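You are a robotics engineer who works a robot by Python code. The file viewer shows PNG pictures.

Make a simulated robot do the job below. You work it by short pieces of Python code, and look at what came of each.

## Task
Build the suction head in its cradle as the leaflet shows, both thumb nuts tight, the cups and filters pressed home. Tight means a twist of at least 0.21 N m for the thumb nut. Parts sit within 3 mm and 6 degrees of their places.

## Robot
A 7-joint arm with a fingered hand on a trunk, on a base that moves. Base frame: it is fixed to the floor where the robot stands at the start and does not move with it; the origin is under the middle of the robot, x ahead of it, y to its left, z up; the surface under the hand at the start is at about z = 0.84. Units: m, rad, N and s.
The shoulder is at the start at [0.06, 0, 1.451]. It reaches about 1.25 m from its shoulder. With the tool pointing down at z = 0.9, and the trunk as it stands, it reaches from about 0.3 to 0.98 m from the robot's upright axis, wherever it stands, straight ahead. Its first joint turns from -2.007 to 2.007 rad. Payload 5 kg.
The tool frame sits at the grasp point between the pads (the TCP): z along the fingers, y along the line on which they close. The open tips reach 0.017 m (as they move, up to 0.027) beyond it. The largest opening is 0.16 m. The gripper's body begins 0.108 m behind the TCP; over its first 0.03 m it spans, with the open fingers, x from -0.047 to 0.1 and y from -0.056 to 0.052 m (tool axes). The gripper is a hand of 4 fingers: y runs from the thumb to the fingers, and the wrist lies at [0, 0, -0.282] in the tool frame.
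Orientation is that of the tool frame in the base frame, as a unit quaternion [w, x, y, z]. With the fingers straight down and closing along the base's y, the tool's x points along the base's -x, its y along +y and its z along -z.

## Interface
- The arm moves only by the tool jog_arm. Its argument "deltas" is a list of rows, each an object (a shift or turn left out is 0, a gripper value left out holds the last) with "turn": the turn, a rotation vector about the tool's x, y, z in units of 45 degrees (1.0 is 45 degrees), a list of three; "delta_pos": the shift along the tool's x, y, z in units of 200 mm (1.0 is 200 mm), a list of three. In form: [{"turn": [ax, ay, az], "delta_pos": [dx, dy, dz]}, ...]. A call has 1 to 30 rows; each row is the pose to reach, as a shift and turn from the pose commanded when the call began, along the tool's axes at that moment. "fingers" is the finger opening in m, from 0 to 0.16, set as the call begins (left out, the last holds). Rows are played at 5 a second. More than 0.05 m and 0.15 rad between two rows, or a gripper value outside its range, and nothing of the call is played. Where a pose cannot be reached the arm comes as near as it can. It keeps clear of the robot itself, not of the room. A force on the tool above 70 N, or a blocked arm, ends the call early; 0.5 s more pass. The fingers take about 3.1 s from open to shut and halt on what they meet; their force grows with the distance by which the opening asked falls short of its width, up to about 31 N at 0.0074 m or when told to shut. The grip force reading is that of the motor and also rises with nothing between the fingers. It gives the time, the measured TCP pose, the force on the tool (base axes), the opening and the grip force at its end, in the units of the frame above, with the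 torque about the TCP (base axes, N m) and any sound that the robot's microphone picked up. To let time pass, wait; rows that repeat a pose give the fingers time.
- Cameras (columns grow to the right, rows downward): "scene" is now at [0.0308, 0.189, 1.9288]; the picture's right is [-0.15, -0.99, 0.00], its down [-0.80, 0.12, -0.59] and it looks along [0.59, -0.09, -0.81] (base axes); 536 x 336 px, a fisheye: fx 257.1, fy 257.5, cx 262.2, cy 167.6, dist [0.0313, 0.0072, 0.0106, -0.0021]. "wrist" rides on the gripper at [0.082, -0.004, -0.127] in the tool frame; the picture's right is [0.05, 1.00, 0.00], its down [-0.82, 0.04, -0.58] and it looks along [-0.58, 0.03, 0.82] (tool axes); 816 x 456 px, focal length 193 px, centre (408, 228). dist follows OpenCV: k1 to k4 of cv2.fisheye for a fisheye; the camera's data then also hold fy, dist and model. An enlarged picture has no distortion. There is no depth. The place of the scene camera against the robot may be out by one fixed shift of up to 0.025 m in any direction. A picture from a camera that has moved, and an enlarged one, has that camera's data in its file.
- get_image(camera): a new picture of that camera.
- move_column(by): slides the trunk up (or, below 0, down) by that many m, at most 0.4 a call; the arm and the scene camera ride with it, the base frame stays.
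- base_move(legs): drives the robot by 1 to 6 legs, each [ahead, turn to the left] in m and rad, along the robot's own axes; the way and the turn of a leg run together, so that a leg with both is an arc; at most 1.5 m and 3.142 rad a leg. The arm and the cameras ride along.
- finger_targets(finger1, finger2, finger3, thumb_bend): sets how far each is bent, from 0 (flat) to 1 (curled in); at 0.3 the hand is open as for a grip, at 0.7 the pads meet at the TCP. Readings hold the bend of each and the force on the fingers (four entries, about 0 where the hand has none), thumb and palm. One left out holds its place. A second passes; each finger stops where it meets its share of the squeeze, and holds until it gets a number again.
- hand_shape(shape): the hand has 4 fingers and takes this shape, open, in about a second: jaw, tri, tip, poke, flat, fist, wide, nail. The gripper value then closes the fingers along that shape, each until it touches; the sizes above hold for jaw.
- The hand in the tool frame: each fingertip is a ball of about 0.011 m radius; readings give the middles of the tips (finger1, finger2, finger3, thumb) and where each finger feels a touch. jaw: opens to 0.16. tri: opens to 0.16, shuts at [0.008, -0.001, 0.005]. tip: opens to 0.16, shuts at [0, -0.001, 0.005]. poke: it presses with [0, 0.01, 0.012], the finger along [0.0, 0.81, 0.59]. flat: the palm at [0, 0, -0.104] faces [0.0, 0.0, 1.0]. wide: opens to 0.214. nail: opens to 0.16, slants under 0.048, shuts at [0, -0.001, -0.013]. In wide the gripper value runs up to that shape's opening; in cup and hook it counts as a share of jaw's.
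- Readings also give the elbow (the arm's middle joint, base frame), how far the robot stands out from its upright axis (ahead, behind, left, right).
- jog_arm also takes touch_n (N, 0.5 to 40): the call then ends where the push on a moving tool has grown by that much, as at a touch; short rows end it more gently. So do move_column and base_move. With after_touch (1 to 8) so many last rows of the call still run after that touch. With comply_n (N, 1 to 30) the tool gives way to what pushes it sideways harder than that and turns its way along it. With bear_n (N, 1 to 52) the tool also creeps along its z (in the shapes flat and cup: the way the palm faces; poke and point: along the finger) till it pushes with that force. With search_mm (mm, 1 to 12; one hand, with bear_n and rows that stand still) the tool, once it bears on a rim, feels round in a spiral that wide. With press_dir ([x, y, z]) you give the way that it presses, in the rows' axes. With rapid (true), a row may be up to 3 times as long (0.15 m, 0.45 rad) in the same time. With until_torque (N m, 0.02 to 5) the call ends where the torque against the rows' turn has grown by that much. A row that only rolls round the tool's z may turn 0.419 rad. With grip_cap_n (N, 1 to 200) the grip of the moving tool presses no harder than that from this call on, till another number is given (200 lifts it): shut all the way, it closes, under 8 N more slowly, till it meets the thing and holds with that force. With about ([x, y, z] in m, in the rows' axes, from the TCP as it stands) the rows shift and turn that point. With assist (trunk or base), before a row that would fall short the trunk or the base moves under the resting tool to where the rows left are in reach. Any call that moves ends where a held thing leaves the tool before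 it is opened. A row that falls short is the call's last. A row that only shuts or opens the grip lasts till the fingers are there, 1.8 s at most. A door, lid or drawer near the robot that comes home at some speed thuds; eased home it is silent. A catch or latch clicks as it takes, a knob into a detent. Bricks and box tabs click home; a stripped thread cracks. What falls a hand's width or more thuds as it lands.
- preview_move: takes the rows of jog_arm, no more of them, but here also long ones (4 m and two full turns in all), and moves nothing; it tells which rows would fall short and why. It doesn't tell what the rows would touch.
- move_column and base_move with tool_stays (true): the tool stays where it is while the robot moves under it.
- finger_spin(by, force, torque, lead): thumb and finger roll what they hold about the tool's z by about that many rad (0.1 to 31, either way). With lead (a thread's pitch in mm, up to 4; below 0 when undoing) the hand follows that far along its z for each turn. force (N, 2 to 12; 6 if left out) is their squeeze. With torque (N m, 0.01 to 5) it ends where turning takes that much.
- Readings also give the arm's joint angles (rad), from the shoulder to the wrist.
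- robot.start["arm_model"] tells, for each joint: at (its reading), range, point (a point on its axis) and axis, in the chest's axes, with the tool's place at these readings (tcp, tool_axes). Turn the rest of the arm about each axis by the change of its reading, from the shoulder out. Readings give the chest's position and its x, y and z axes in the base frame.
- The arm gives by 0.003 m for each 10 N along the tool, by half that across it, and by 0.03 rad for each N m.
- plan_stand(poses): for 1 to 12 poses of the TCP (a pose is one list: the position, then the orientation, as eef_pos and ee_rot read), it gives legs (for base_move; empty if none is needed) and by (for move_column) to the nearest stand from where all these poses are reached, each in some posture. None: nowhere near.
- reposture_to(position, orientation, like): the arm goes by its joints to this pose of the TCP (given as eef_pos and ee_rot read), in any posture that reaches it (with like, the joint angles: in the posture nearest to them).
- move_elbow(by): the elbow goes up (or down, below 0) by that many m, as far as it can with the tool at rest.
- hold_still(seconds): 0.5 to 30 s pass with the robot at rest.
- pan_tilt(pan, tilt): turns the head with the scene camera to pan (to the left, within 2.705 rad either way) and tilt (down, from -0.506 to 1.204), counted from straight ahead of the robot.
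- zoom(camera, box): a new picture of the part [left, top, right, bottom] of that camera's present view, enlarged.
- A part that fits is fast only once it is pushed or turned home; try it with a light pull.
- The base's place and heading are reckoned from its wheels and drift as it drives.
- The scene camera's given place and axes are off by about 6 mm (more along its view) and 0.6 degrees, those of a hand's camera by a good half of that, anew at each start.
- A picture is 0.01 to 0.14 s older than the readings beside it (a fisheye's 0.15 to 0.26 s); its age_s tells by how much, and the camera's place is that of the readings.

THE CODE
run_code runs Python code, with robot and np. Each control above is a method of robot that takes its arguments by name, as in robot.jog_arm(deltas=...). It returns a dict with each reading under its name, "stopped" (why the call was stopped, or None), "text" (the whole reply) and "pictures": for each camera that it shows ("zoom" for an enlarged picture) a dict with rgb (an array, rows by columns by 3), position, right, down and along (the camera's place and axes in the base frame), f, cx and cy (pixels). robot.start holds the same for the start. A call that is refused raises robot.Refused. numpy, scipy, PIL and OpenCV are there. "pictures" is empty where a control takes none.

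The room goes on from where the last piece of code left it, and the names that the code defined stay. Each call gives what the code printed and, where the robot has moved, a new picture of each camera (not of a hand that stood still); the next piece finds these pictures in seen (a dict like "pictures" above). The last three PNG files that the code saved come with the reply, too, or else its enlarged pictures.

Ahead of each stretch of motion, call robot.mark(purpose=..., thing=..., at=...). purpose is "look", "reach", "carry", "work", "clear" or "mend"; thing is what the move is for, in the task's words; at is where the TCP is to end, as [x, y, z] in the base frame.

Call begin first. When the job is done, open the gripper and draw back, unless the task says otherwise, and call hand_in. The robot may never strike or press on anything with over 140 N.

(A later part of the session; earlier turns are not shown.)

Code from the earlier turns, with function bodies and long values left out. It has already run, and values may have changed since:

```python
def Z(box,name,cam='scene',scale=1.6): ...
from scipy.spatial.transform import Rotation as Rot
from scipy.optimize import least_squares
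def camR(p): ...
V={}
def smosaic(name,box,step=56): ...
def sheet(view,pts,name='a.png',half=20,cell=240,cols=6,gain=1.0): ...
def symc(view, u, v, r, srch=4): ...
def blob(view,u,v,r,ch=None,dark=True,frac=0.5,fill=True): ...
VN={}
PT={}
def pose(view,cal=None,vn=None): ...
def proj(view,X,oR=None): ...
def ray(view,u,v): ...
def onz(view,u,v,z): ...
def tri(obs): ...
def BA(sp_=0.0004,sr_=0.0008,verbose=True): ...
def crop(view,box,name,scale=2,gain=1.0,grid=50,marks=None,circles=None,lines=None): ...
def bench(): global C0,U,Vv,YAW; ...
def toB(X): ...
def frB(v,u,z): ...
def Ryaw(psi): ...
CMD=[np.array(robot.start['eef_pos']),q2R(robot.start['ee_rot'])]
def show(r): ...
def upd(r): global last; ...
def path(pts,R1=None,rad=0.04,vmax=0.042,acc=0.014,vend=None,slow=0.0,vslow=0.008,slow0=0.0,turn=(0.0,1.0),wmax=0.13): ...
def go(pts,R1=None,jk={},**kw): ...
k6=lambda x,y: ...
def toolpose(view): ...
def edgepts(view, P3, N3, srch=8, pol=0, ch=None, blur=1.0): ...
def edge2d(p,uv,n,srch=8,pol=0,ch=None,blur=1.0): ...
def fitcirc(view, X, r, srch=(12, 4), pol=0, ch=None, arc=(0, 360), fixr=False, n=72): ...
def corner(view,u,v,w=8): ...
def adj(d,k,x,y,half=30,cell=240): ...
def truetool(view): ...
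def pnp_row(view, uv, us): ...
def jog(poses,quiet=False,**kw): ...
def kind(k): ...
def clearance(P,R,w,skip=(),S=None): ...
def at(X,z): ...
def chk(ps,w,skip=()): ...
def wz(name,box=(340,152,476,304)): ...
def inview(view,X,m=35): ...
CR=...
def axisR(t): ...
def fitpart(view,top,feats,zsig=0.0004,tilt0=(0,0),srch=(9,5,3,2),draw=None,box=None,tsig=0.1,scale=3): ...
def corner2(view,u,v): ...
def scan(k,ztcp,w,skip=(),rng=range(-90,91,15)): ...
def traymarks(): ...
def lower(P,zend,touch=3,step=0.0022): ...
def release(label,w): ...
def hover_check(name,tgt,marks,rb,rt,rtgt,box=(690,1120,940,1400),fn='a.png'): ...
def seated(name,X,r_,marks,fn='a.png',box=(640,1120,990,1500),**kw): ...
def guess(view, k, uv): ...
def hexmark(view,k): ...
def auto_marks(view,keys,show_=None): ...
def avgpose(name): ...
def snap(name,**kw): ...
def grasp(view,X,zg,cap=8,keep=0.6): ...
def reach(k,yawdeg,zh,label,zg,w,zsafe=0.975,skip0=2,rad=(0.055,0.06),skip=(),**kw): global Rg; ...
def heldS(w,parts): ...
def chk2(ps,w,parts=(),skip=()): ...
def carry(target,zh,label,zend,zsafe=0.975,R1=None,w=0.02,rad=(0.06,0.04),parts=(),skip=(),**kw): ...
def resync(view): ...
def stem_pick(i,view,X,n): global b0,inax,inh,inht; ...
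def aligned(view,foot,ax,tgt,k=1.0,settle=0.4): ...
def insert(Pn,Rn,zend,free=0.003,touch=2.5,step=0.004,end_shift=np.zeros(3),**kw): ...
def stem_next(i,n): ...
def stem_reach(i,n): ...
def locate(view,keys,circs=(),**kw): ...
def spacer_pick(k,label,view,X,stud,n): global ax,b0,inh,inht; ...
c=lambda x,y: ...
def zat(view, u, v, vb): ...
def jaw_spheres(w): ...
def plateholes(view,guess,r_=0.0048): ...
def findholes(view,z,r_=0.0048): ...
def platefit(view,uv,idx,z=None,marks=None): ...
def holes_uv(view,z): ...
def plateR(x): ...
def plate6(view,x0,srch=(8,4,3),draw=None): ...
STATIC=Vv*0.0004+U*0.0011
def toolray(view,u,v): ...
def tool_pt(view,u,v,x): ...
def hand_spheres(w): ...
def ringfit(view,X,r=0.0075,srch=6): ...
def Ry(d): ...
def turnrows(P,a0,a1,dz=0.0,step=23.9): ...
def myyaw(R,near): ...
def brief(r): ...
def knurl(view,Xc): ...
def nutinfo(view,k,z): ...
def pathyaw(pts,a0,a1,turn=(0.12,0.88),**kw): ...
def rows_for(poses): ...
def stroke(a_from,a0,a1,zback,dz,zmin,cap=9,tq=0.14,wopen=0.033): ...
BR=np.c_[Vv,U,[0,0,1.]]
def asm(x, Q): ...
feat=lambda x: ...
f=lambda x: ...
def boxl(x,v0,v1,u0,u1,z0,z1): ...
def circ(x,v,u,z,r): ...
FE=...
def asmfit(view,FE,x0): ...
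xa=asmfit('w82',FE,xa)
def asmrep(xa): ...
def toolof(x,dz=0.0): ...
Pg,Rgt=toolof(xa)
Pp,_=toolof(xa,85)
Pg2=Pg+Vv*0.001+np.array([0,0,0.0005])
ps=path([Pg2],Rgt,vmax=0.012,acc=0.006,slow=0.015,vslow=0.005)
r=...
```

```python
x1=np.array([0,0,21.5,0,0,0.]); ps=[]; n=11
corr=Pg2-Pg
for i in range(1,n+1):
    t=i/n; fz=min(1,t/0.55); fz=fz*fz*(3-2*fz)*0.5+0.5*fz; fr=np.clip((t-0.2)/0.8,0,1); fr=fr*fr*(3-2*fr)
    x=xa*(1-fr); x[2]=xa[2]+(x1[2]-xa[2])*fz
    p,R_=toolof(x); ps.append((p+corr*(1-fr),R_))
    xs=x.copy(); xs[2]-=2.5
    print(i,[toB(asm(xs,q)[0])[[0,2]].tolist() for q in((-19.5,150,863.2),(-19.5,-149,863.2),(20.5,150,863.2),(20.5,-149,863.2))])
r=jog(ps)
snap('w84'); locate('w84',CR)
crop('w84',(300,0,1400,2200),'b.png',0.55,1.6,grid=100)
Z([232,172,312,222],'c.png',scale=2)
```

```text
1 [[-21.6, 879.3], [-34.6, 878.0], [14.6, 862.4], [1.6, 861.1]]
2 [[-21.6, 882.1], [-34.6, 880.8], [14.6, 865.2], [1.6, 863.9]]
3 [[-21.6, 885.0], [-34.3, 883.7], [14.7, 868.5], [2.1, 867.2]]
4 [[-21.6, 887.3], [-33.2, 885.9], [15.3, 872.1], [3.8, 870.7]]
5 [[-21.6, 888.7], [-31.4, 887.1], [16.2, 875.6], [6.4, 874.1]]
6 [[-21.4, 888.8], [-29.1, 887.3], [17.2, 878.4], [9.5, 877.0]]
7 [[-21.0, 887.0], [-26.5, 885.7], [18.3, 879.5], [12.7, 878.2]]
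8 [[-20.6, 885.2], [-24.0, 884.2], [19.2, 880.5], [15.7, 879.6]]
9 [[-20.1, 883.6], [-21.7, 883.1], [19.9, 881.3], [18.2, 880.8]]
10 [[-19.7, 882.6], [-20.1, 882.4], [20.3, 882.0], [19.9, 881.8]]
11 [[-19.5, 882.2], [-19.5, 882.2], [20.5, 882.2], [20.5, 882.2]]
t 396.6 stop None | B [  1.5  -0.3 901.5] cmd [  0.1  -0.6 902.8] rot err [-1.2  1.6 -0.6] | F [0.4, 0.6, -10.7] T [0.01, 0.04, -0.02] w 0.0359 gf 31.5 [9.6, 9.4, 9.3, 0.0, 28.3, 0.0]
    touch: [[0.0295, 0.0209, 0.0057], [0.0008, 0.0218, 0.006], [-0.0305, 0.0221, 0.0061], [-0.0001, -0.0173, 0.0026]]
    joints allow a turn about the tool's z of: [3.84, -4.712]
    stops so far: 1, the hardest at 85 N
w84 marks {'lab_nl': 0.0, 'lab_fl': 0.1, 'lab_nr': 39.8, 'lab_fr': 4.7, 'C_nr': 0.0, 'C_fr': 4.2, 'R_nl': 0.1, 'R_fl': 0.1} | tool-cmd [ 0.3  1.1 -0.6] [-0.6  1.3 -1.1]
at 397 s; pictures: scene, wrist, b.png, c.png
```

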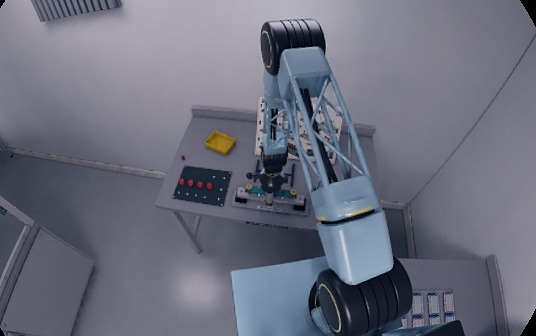

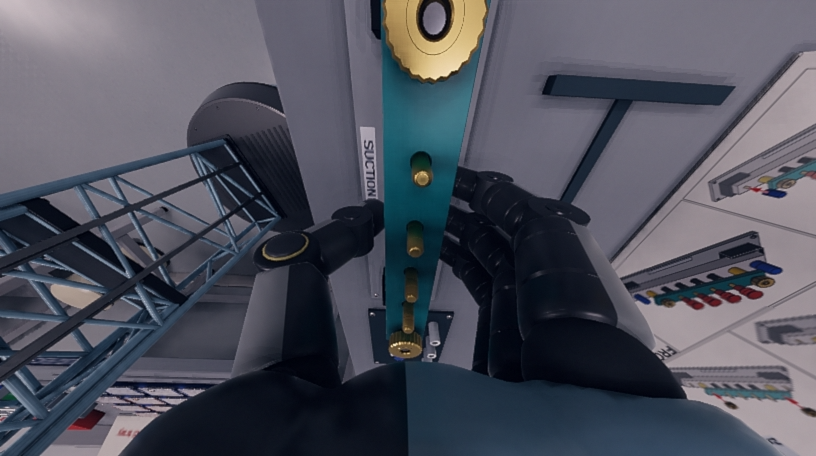

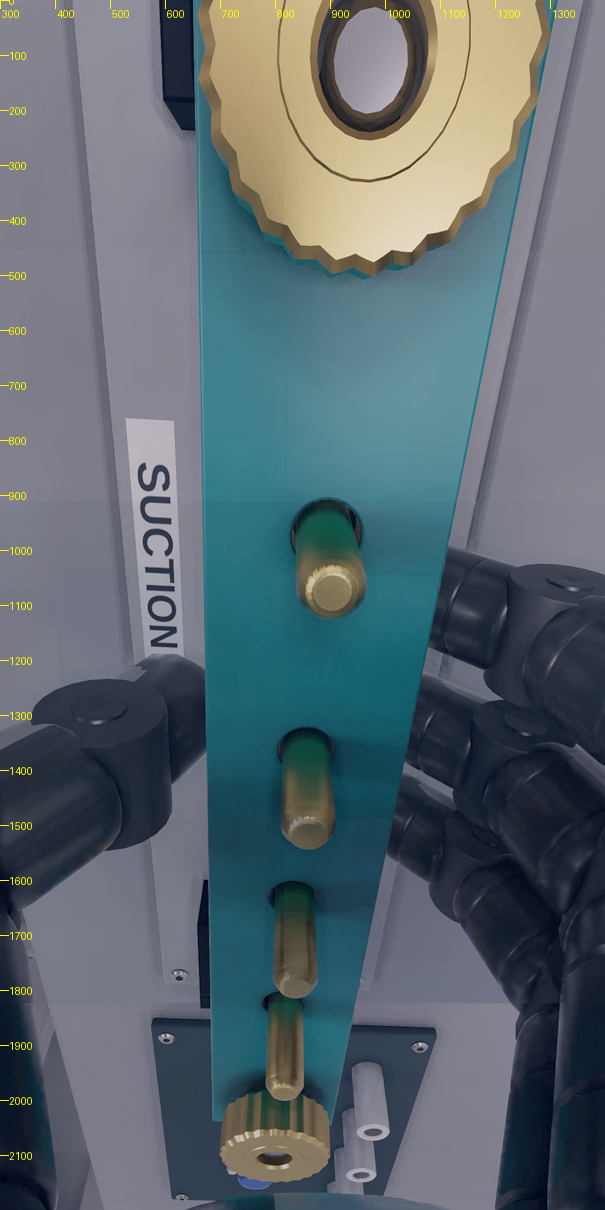

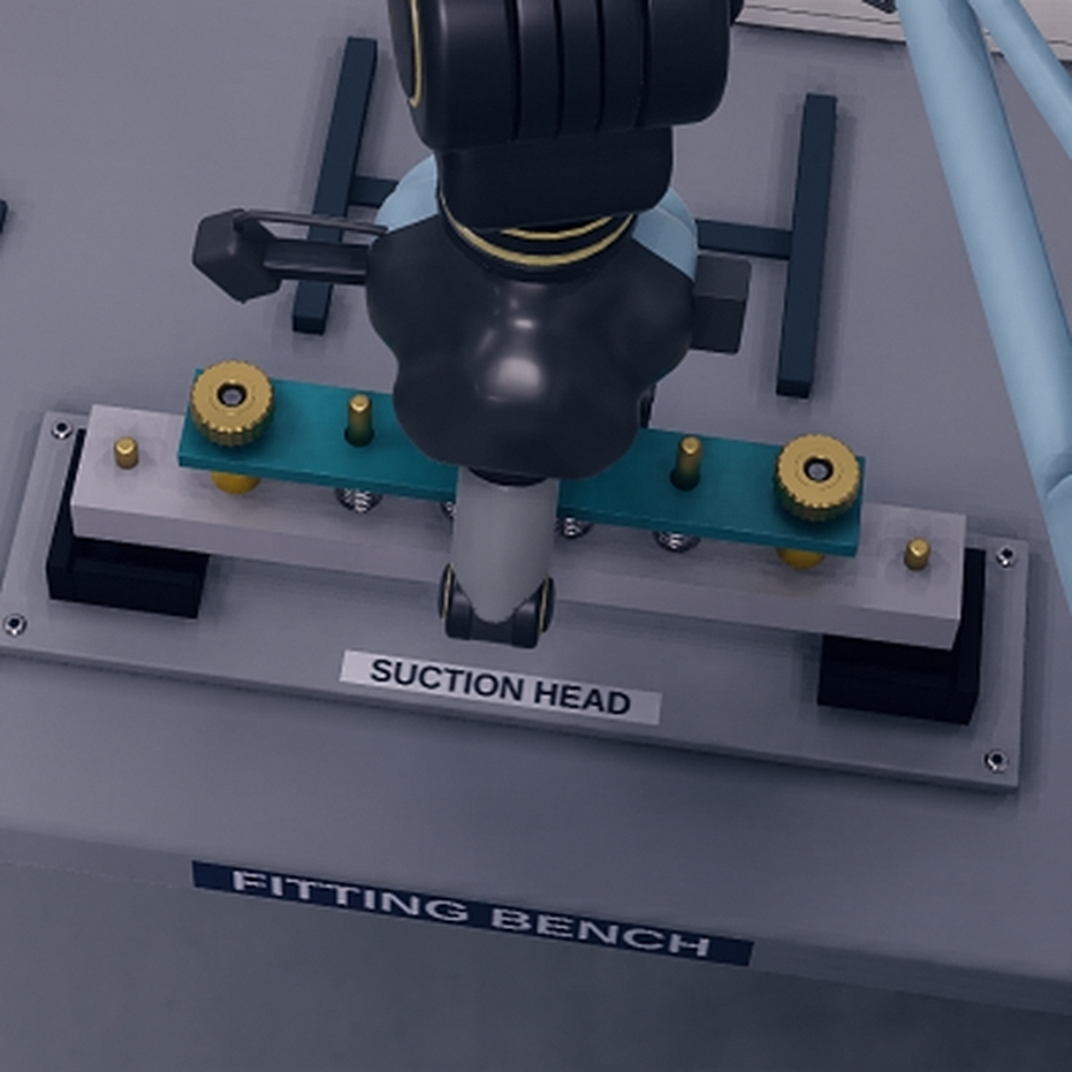

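```python
def scn(name,box=[232,172,312,222]):
    p=dict(robot.zoom(camera='scene',box=box)['pictures']['zoom']); p['cam']='scene'; V[name]=p; VN.pop(name,None); return p
def scnloc(name,obs):
    ks=list(obs); P=np.array([PT[k] for k in ks]); uv=np.array([obs[k] for k in ks])
    f=lambda x:np.r_[((proj(name,P,pose(name,None,x))-uv)/0.3).ravel(),x[:3]/0.002,x[3:]/0.002]
    s=least_squares(f,np.zeros(6),loss='soft_l1',x_scale=1e-3); VN[name]=s.x; print(np.round(proj(name,P)-uv,1).tolist(),np.round(s.x*1000,1))
p=scn('s2'); print(p['rgb'].shape)
scnloc('s2',{'C_fl':(62/2,429/2),'C_nl':(15/2,624/2),'C_nr':(996/2,760/2),'C_fr':(1006/2,555/2),'lab_fl':(345/2,649/2),'lab_nl':(339/2,680/2),'lab_fr':(660/2,692/2),'lab_nr':(657/2,726/2)})
def seg(a,b,n=20): return np.linspace(a,b,n)
def cir(v,u,z,r,a0=0,a1=360,n=36): a=np.radians(np.linspace(a0,a1,n)); return np.c_[v+r*np.cos(a),u+r*np.sin(a),z+0*a]
def asmedges(F,x0,srch=(10,5,3),w={'scene':0.35,'wrist':1.2}):
    x=np.array(x0,float)
    for s_ in srch:
        E=[]
        for view,Q in F:
            uv=proj(view,asm(x,Q)); t=np.gradient(uv,axis=0); n=np.c_[t[:,1],-t[:,0]]; n/=np.linalg.norm(n,axis=1)[:,None]
            sc=V[view]['cam']=='scene'; e,n,g=edge2d(V[view],uv,n,max(1.5,s_/3) if sc else s_,blur=0.7 if sc else 1.0); E.append((view,Q,e,n,w[V[view]['cam']]))
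        sol=least_squares(lambda x:np.concatenate([((proj(v,asm(x,Q))-e)*n).sum(1)/w_ for v,Q,e,n,w_ in E]),x,loss='cauchy',x_scale=[1,1,1,.01,.01,.01]); x=sol.x
    print(np.round(x[:3],1),np.round(np.degrees(x[3:]),2),[(v,round(float(np.median(((proj(v,asm(x,Q))-e)*n).sum(1))),1)) for v,Q,e,n,w_ in E]); return x
FE=[((0.5,96.5,935.2),(972.7,111)),((0.5,-95.5,935.2),(798,2102))]
xb=np.array([0,0,21,0,0,0.])
Fs=[('s2',seg((-19.5,140,863.2),(-19.5,112,863.2))),('s2',seg((-19.5,-112,863.2),(-19.5,-145,863.2))),('s2',seg((20.5,147,885.2),(20.5,118,885.2))),('s2',seg((20.5,-118,885.2),(20.5,-147,885.2))),
    ('s2',seg((-17,-149.5,885.2),(18,-149.5,885.2))),('s2',seg((-17,150.5,885.2),(18,150.5,885.2))),('s2',seg((-16.5,108,912.5),(-16.5,25,912.5))),('s2',seg((-16.5,-25,912.5),(-16.5,-108,912.5))),('s2',seg((17.5,78,920.5),(17.5,62,920.5))),('s2',seg((17.5,-62,920.5),(17.5,-78,920.5))),
    ('s2',seg((-19.5,100,863.2),(-19.5,30,863.2))),('s2',seg((-19.5,-30,863.2),(-19.5,-100,863.2)))]
Fw=[('w84',seg((-16.5,85,920.5),(-16.5,-80,920.5),40)),('w84',seg((17.5,85,920.5),(17.5,-80,920.5),40))]
xb=asmedges(Fs,xb,srch=(15,8,4))
xb2=asmedges(Fs+Fw,xb,srch=(15,8,4))
for q,uv in FE: print(proj('w84',asm(xb2,q)),uv)
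crop('s2',(0,150,536,420),'c.png',2.5,1.3,grid=50,lines=[asm(xb2,Q)[i:i+2] for v,Q in Fs for i in range(0,19,2)])
crop('w84',(500,0,1400,2200),'b.png',0.55,1.6,grid=100,lines=[asm(xb2,Q)[i:i+2] for v,Q in Fw for i in range(0,39,2)]+[circ(xb2,0.5,96.5,935.2,3),circ(xb2,0.5,-95.5,936.4,7.5)])
```

```text
(536, 536, 3)
[[0.1, -0.4], [-0.2, -0.2], [-0.1, -0.2], [-0.0, -0.2], [-0.1, 0.8], [0.1, 0.8], [0.3, 1.2], [-0.0, -0.1]] [-1.   0.1  1.1 -0.  -0.4  0.7]
[ 0.7 -0.  21.9] [0.77 0.05 0.76] [('s2', -0.0), ('s2', -0.0), ('s2', 0.5), ('s2', -0.0), ('s2', 0.0), ('s2', -0.0), ('s2', -0.7), ('s2', 0.3), ('s2', -0.3), ('s2', 0.8), ('s2', -0.0), ('s2', -0.0)]
[ 0.8  0.4 21.8] [-0.3   0.5   0.17] [('s2', 0.0), ('s2', -0.3), ('s2', 0.2), ('s2', -0.0), ('s2', 0.2), ('s2', -0.2), ('s2', -0.4), ('s2', 1.0), ('s2', -0.0), ('s2', 1.2), ('s2', -0.0), ('s2', -0.1), ('w84', -0.3), ('w84', 0.7)]
[[984.9103  81.2413]] (972.7, 111)
[[ 801.8234 2108.0824]] (798, 2102)
at 397 s; pictures: c.png, b.png
```

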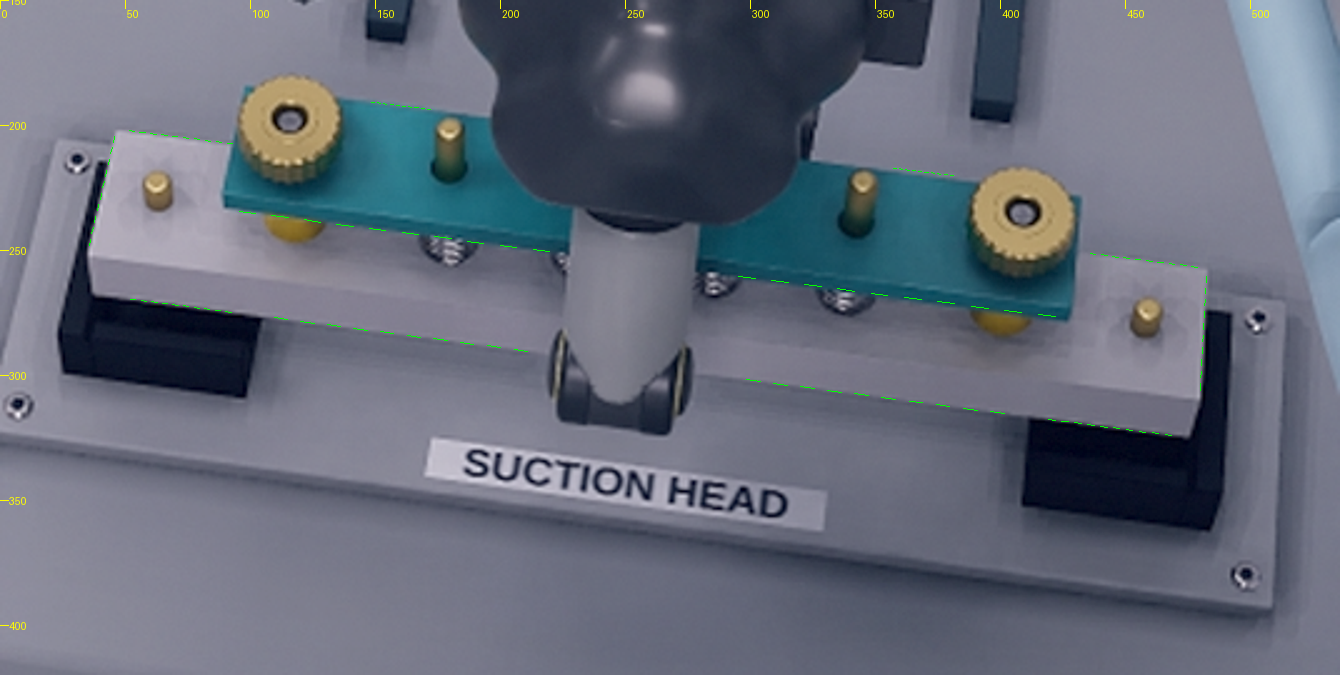

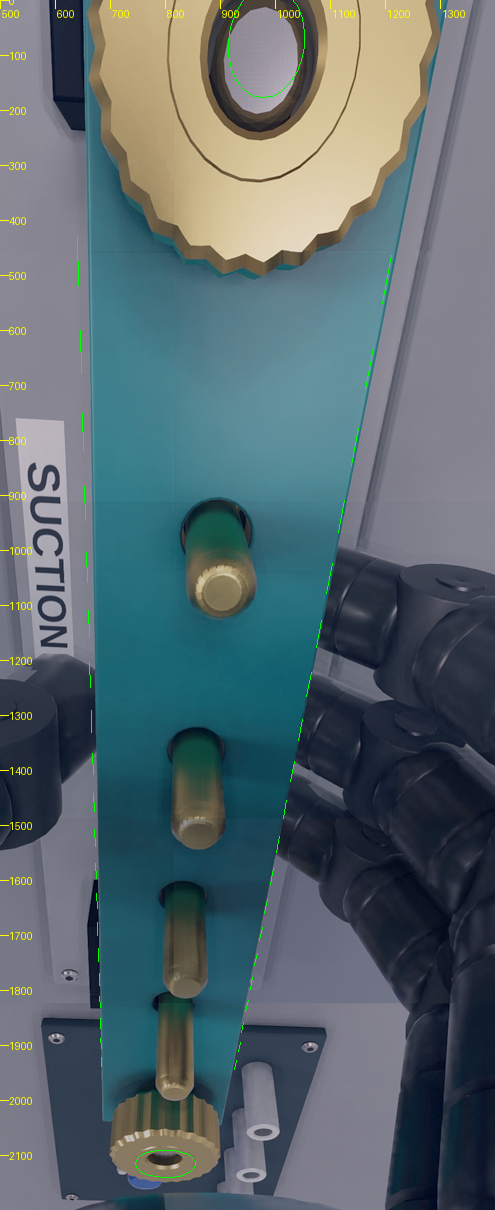

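```python
Pn=CMD[0]-Vv*0.0008-U*0.0003
r=insert(Pn,CMD[1],0.878,free=0.004,touch=7,step=0.0028)
p=scn('s3'); VN['s3']=VN['s2']
Fs3=[('s3',Q) for v,Q in Fs[2:]]
xc=asmedges(Fs3,[0,0,0,0,0,0],srch=(15,8,4))
crop('s3',(0,150,536,420),'c.png',2.5,1.3,grid=50,lines=[asm(np.zeros(6),Q)[i:i+2] for v,Q in Fs3 for i in range(0,19,2)])
```

```text
t 399.0 stop stopped in row 9: the force on the tool changed by as much as was asked; the commanded pose now lies on the row's line, as far along as the tool got | B [ -0.2   0.5 885.6] cmd [ -0.7  -0.9 885.6] rot err [-1.2  1.6 -0.6] | F [-0.6, -1.2, -11.5] T [-0.05, 0.02, 0.01] w 0.0333 gf 31.5 [8.1, 8.2, 9.1, 0.1, 25.4, 0.0]
    touch: [[0.0299, 0.0208, 0.0051], [0.0001, 0.0211, 0.0062], [-0.0305, 0.021, 0.0066], [-0.0008, -0.0188, 0.0033]]
    joints allow a turn about the tool's z of: [3.84, -4.712]
    stops so far: 1, the hardest at 85 N
    stopped in row 9: the force on the tool changed by as much as was asked; the commanded pose now lies on the row's line, as far along as the tool got
[-0.6 -0.2  4.1] [1.59 0.11 0.34] [('s3', 0.7), ('s3', -0.0), ('s3', 0.0), ('s3', -0.0), ('s3', -0.7), ('s3', 0.3), ('s3', -0.3), ('s3', 0.5), ('s3', -0.0), ('s3', -0.3)]
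at 399 s; pictures: scene, wrist, c.png
```

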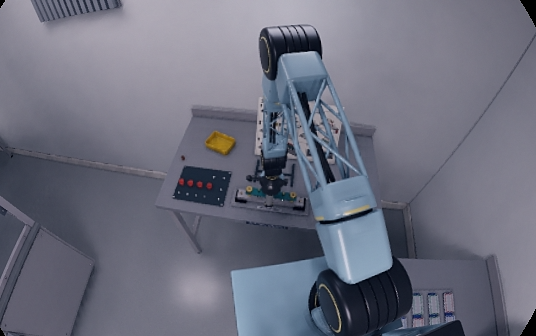

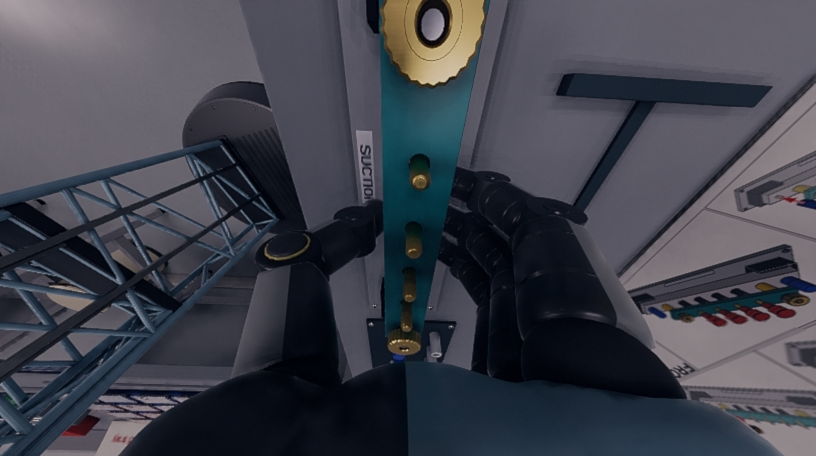

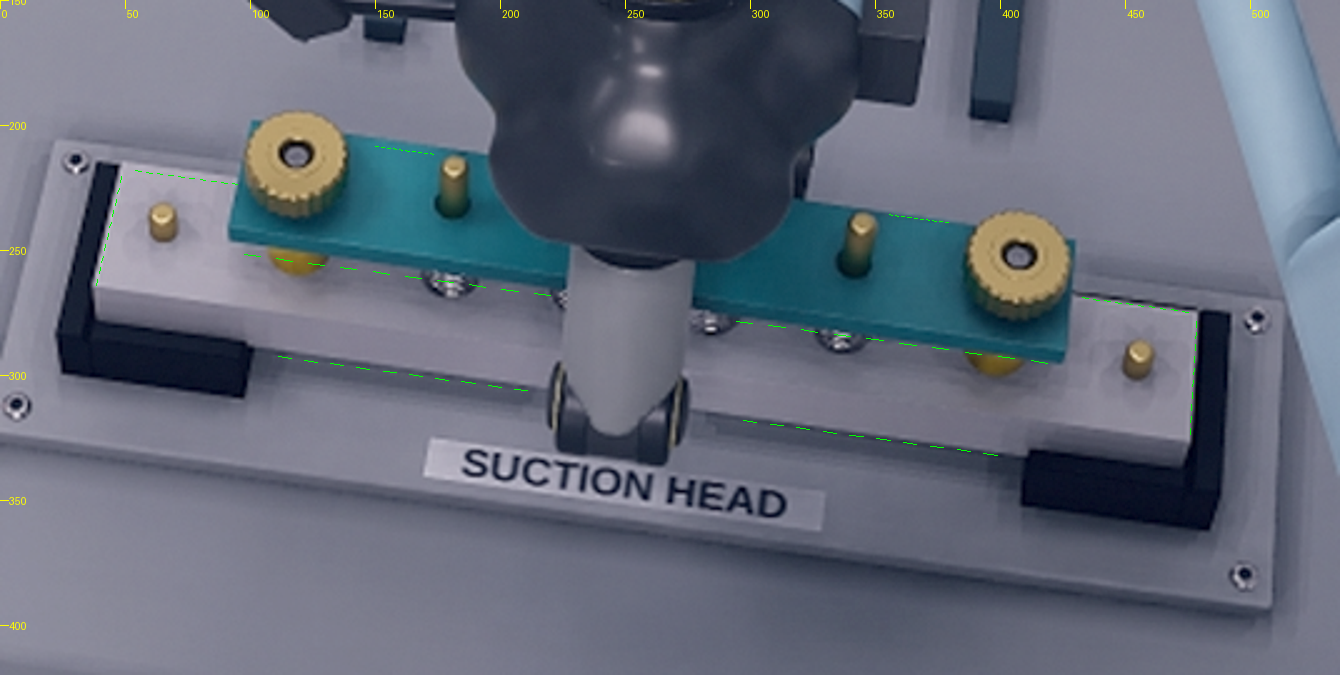

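```python
r=lower(CMD[0],0.8785,touch=12,step=0.0012)
p=scn('s4'); VN['s4']=VN['s2']
Fs3=[('s4',Q) for v,Q in Fs[2:]]
xc=asmedges(Fs3,[0,0,0,0,0,0],srch=(15,8,4))
crop('s4',(0,150,536,420),'c.png',2.5,1.3,grid=50,lines=[asm(np.zeros(6),Q)[i:i+2] for v,Q in Fs3 for i in range(0,19,2)])
```

```text
t 401.2 stop stopped in row 7: the force on the tool changed by as much as was asked; the commanded pose now lies on the row's line, as far along as the tool got | B [ -1.5  -0.  882.9] cmd [ -0.7  -0.9 882.9] rot err [-2.4  3.2 -0.6] | F [0.5, -1.2, -6.0] T [-0.03, -0.02, 0.03] w 0.0333 gf 30.8 [8.3, 8.3, 9.4, 0.0, 26.1, 0.0]
    touch: [[0.0306, 0.0206, 0.0054], [0.0, 0.0209, 0.0057], [-0.0298, 0.0212, 0.0061], [-0.0008, -0.0186, 0.0032]]
    joints allow a turn about the tool's z of: [3.84, -4.712]
    stops so far: 1, the hardest at 85 N
    stopped in row 7: the force on the tool changed by as much as was asked; the commanded pose now lies on the row's line, as far along as the tool got
[-0.6  0.   2.1] [0.66 0.3  0.2 ] [('s4', 1.1), ('s4', -0.0), ('s4', 0.0), ('s4', -0.0), ('s4', -0.6), ('s4', 0.4), ('s4', -0.3), ('s4', 0.7), ('s4', 0.1), ('s4', -0.2)]
at 401 s; pictures: scene, wrist, c.png
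```

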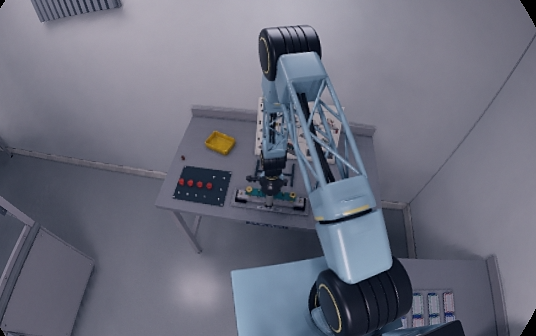

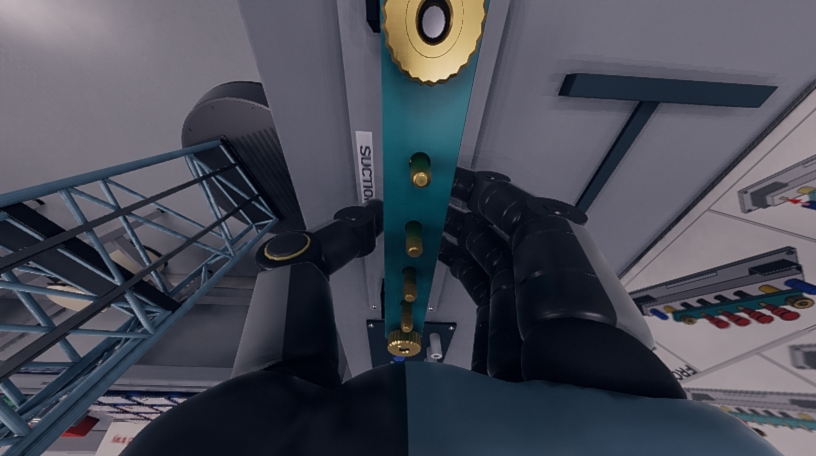

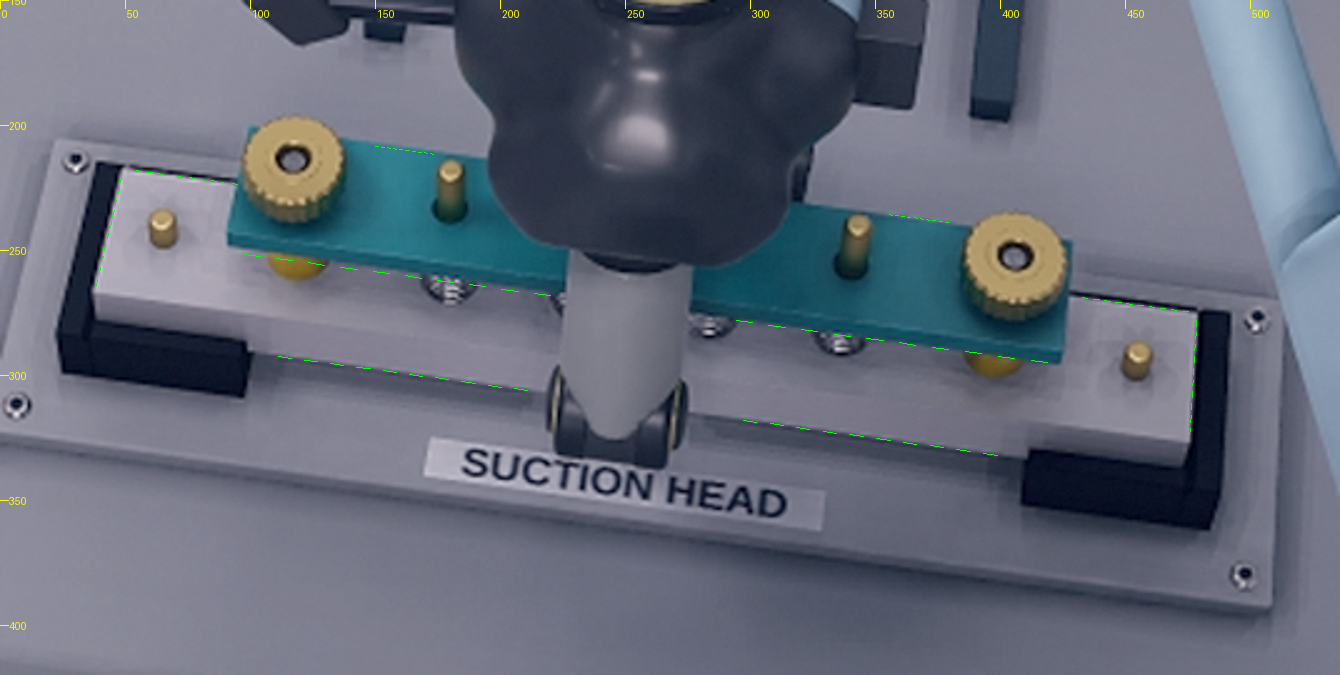

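```python
P=CMD[0].copy()
r=jog([(P-[0,0,0.001],CMD[1]),(P-[0,0,0.002],CMD[1])])
robot.mark(purpose='clear',thing='suction head in its cradle',at=frB(0,50,985).tolist())
r=jog([(CMD[0],CMD[1])],fingers=0.06)
ps=path([at(CMD[0],0.985),frB(0,55,985)],Ry(15),rad=0.025,vmax=0.025,acc=0.008,slow0=0.006,turn=(0.62,1.0))
r=jog(ps)
r=robot.hand_shape(shape='tip'); upd(r)
snap('w85'); locate('w85',CR)
crop('w85',(400,300,1200,1900),'b.png',0.7,1.6,grid=100,lines=boxl(np.zeros(6),-19.5,20.5,-149.5,150.5,863.2,885.2)[1:]+boxl(np.zeros(6),-16.5,17.5,-111.5,112.5,912.5,920.5)[1:]+[circ(np.zeros(6),0.5,96.5,937,7.5),circ(np.zeros(6),0.5,-95.5,936.4,7.5),circ(np.zeros(6),0.5,134.5,895.2,3)])
```

```text
t 401.9 stop None | B [ -2.   -0.1 882.7] cmd [ -0.7  -0.9 880.9] rot err [-2.8  0.4 -0.6] | F [0.1, -1.3, -3.4] T [-0.03, 0.01, 0.02] w 0.0333 gf 31.3 [8.4, 8.4, 9.5, 0.1, 26.6, 0.0]
    touch: [[0.0296, 0.0208, 0.0057], [0.0005, 0.0205, 0.0052], [-0.0298, 0.021, 0.0059], [0.0004, -0.019, 0.0028]]
    joints allow a turn about the tool's z of: [3.84, -4.712]
    stops so far: 1, the hardest at 85 N
t 404.1 stop None | B [ -1.8   0.2 882.9] cmd [ -0.7  -0.9 880.9] rot err [-2.8  0.4 -0.6] | F [-0.7, 0.7, 0.4] T [-0.01, -0.03, 0.03] w 0.0606 gf 0.0 [0.0, 0.0, 0.0, 0.0, 0.0, 0.1]
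    mean force: [-0.19, -0.16, -1.68]
    joints allow a turn about the tool's z of: [3.84, -4.712]
    stops so far: 1, the hardest at 85 N
t 406.4 stop None | B [  0.1  56.7 983.1] cmd [  0.  55. 985.] rot err [-1.4  1.4  3.1] | F [0.2, 0.3, 0.1] T [-0.04, 0.01, -0.01] w 0.0612 gf 0.1 [0.0, 0.1, 0.0, 0.0, 0.0, 0.1]
    joints allow a turn about the tool's z of: [3.84, -4.363]
    stops so far: 1, the hardest at 85 N
w85 marks {'lab_nl': 0.3, 'lab_fl': 0.6, 'lab_nr': 0.3, 'lab_fr': 0.4, 'C_nr': 0.0, 'C_fr': 0.2, 'C_nl': 0.3, 'C_fl': 0.2, 'R_nl': 0.1, 'R_fl': 0.0, 'R_nr': 0.2, 'R_fr': 0.2} | tool-cmd [-0.4  2.  -0.8] [0.5 0.2 2.4]
at 407 s; pictures: scene, wrist, b.png
```

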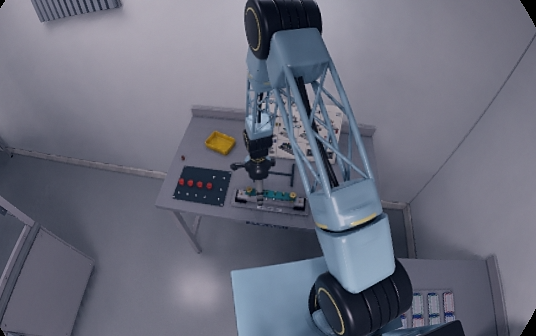

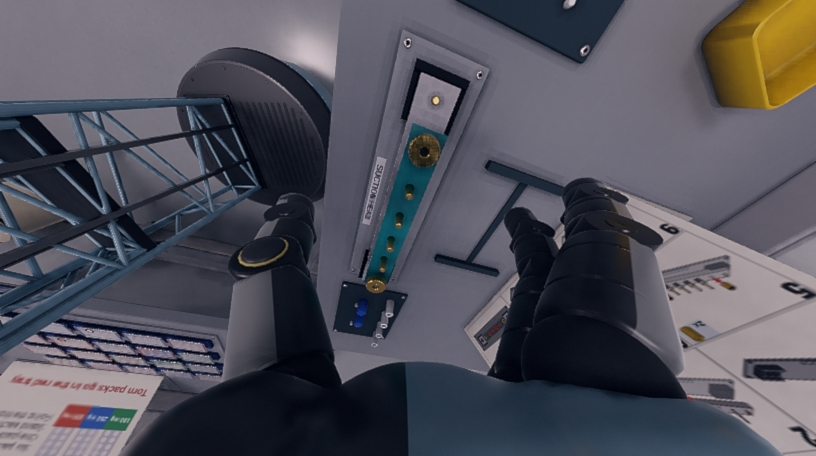

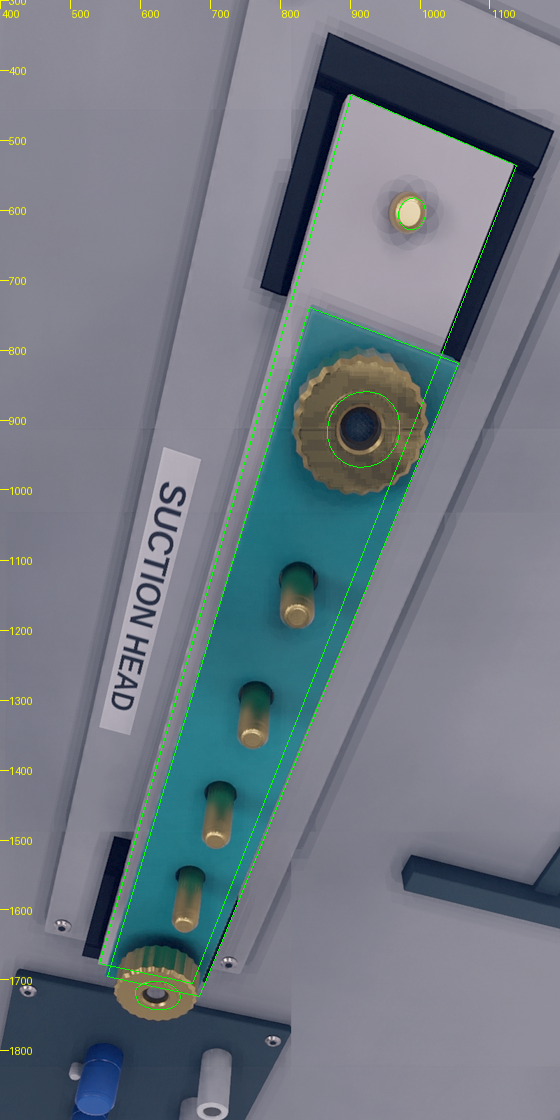

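```python
p=scn('s5'); VN['s5']=VN['s2']
Z0=np.zeros(6)
for k in('nipL',):
    Xc,rr,q=fitcirc('w85',PT[k],0.0028,srch=(6,3,2),pol=-1); print(k,toB(Xc),rr,q)
Fw=[('w85',seg((20.5,148,885.2),(20.5,120,885.2))),('w85',seg((-17,150.5,885.2),(18,150.5,885.2))),('w85',seg((-19.5,100,863.2),(-19.5,-100,863.2),40))]
Fp=[('w85',seg((-16.5,110,920.5),(-16.5,-80,920.5),40)),('w85',seg((17.5,80,920.5),(17.5,-80,920.5),40))]
Fs5=[('s5',Q) for v,Q in Fs[2:6]+Fs[10:]]
xd=asmedges(Fw+Fs5,Z0,srch=(8,4,3))
for k,z in(('studL',0.9378),('studR',0.9364)):
    Xr,rr,q=ringfit('w85',at(PT[k],z)-Vv*0.0005,srch=5); print(k,toB(Xr),rr,q)
for k in('p1','p2','p3','p4'):
    Xc,rr,q=fitcirc('w85',at(PT[k],0.9205),0.0048,srch=(8,4,3),ch=(-1,1,0),pol=1,arc=(10,170)); print(k,'hole',toB(Xc),rr,q)
crop('w85',(800,780,1040,1020),'a.png',4,1.6,grid=20)
crop('s5',(0,150,536,420),'c.png',2.5,1.3,grid=50)
crop('w85',(640,1060,900,1660),'b.png',1.8,1.6,grid=20,circles=[(at(PT[k],0.941),0.0025) for k in('p1','p2','p3','p4')])
```

```text
nipL [ -0.2 134.4 895.2] 0.0023070985146344254 0.9692307692307692
[-1. -0.  1.] [-0.04 -0.24 -0.03] [('w85', -0.0), ('w85', 0.2), ('w85', 0.0), ('s5', 0.3), ('s5', 0.2), ('s5', -0.0), ('s5', -0.5), ('s5', -0.2), ('s5', -0.3)]
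studL [ -0.2  96.5 937.8] 0.007264409713023848 0.4444444444444444
studR [ -0.7 -95.  936.4] 0.007332835883549143 0.2222222222222222
p1 hole [  0.3  54.3 920.5] 0.004906266529530421 1.0
p2 hole [ -0.   18.3 920.5] 0.004894212724317338 1.0
p3 hole [ -0.3 -17.8 920.5] 0.004894512601078326 1.0
p4 hole [ -0.5 -53.8 920.5] 0.004924316672580539 1.0
at 407 s; pictures: a.png, c.png, b.png
```

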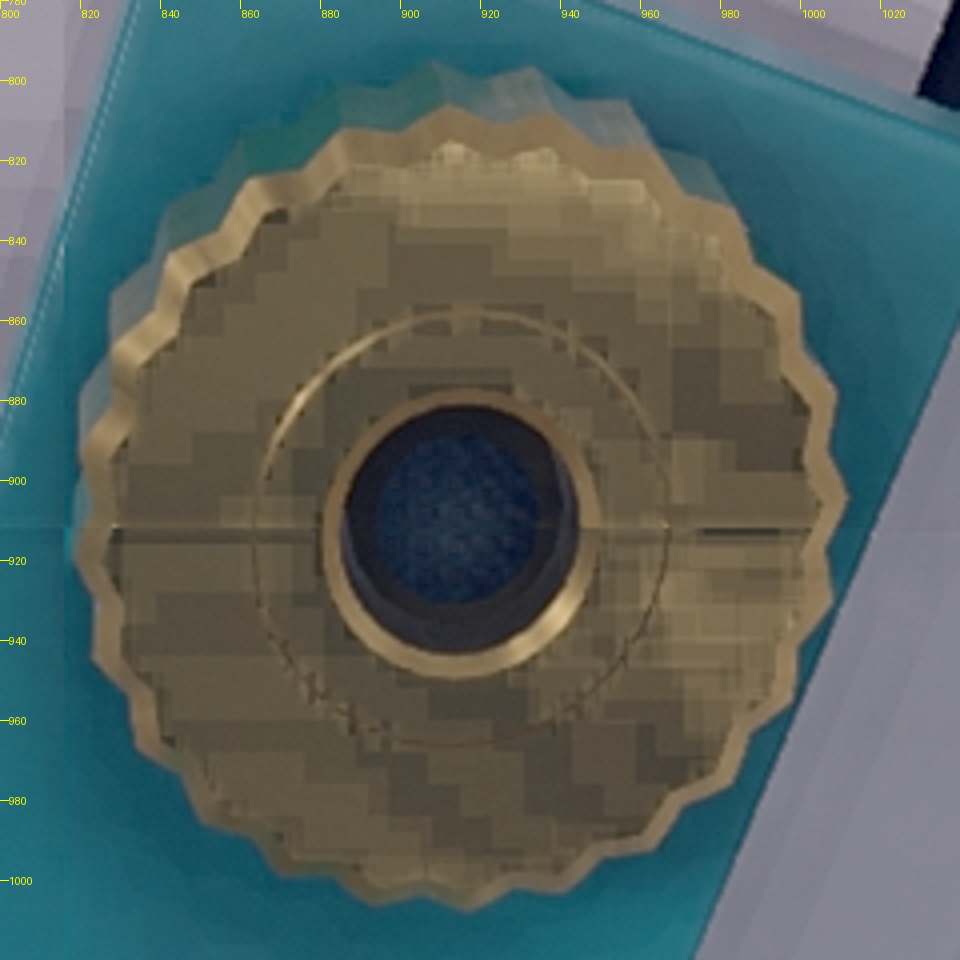

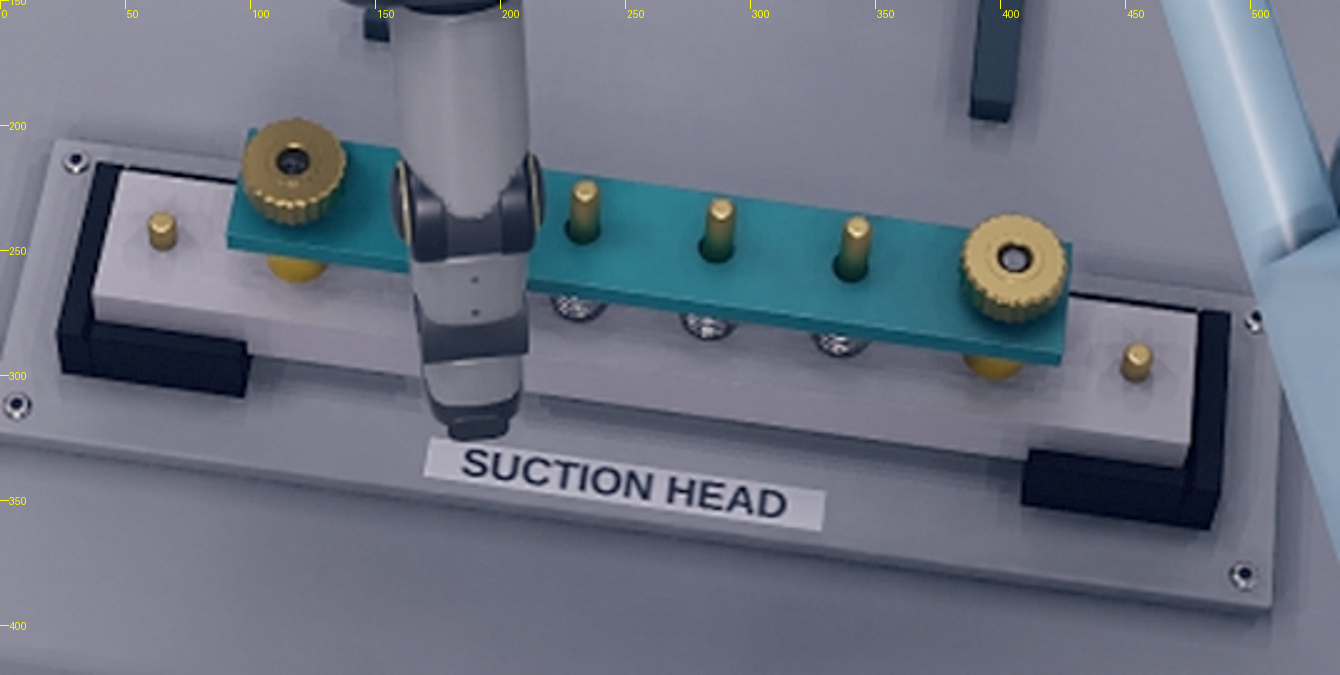

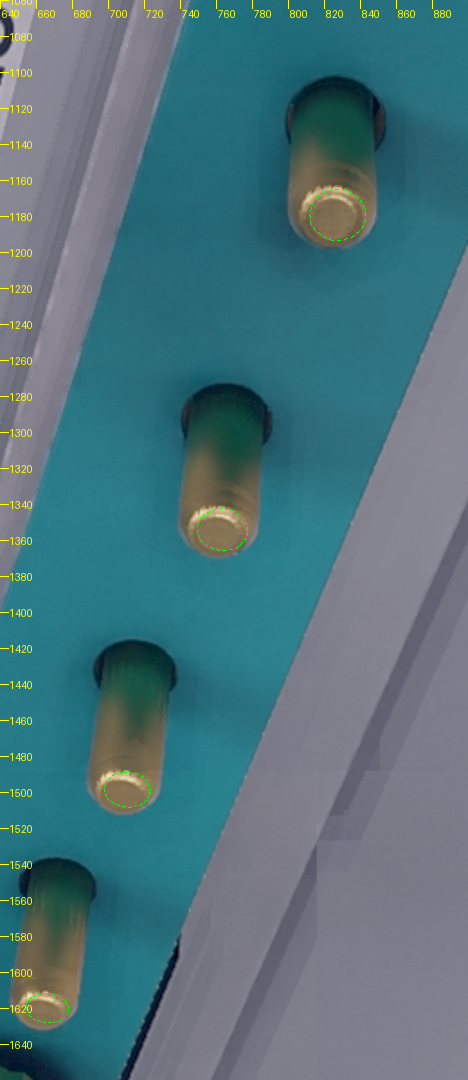

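```python
for k in('p1','p2','p3','p4','studL','studR','nipL','nipR'): PT[k]=PT[k]-Vv*0.0007-U*0.0001
PT['studR']=PT['studR']-Vv*0.0003; PT['nipR']=PT['nipR']-Vv*0.0004
CMD[0]=CMD[0]+[0,0,-0.0010]+U*0.0006-Vv*0.0003
h=at(PT['studL'],0.958)-STATIC
ps=path([at(h,0.984),h],Ry(42),rad=0.025,vmax=0.007,acc=0.004)
print(len(ps))
robot.mark(purpose='reach',thing='thumb nut 2',at=at(h,0.937).tolist())
r=jog(ps,fingers=0.035)
snap('w86'); locate('w86',CR)
Pt,Rt=truetool('w86'); print(toB(Pt), toB(CMD[0]))
Xr=nutinfo('w86','studL',0.937)
crop('w86',(690,1080,960,1350),'a.png',3.5,1.8,grid=20)
```

```text
9
t 409.6 stop None | B [ -0.9  96.1 957.6] cmd [ -0.6  95.3 958. ] rot err [-1.2  5.5  2.2] | F [1.4, 0.1, 0.4] T [-0.03, 0.02, 0.02] w 0.0465 gf 2.6 [0.0, 0.0, 0.0, 0.0, 0.1, 0.0]
    joints allow a turn about the tool's z of: [4.189, -3.84]
    stops so far: 1, the hardest at 85 N
w86 marks {'lab_nl': 0.6, 'lab_fl': 0.3, 'lab_nr': 20.2, 'lab_fr': 2.5, 'C_nr': 11.4, 'C_fr': 1.7, 'C_nl': 0.3, 'C_fl': 0.1, 'R_fl': 0.2, 'R_fr': 3.5, 'L_nr': 1.5} | tool-cmd [0.3 1.6 0.1] [-4.8  4.1  2.7]
[ -0.3  96.9 958.1] [ -0.6  95.3 958. ]
w86 [ -0.3  96.5 937. ] 7.48 0.82 [(24, 7.4, np.float64(4.6)), (24, 7.5, np.float64(13.1)), (23, 7.3, np.float64(6.4))]
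at 410 s; pictures: scene, wrist, a.png
```

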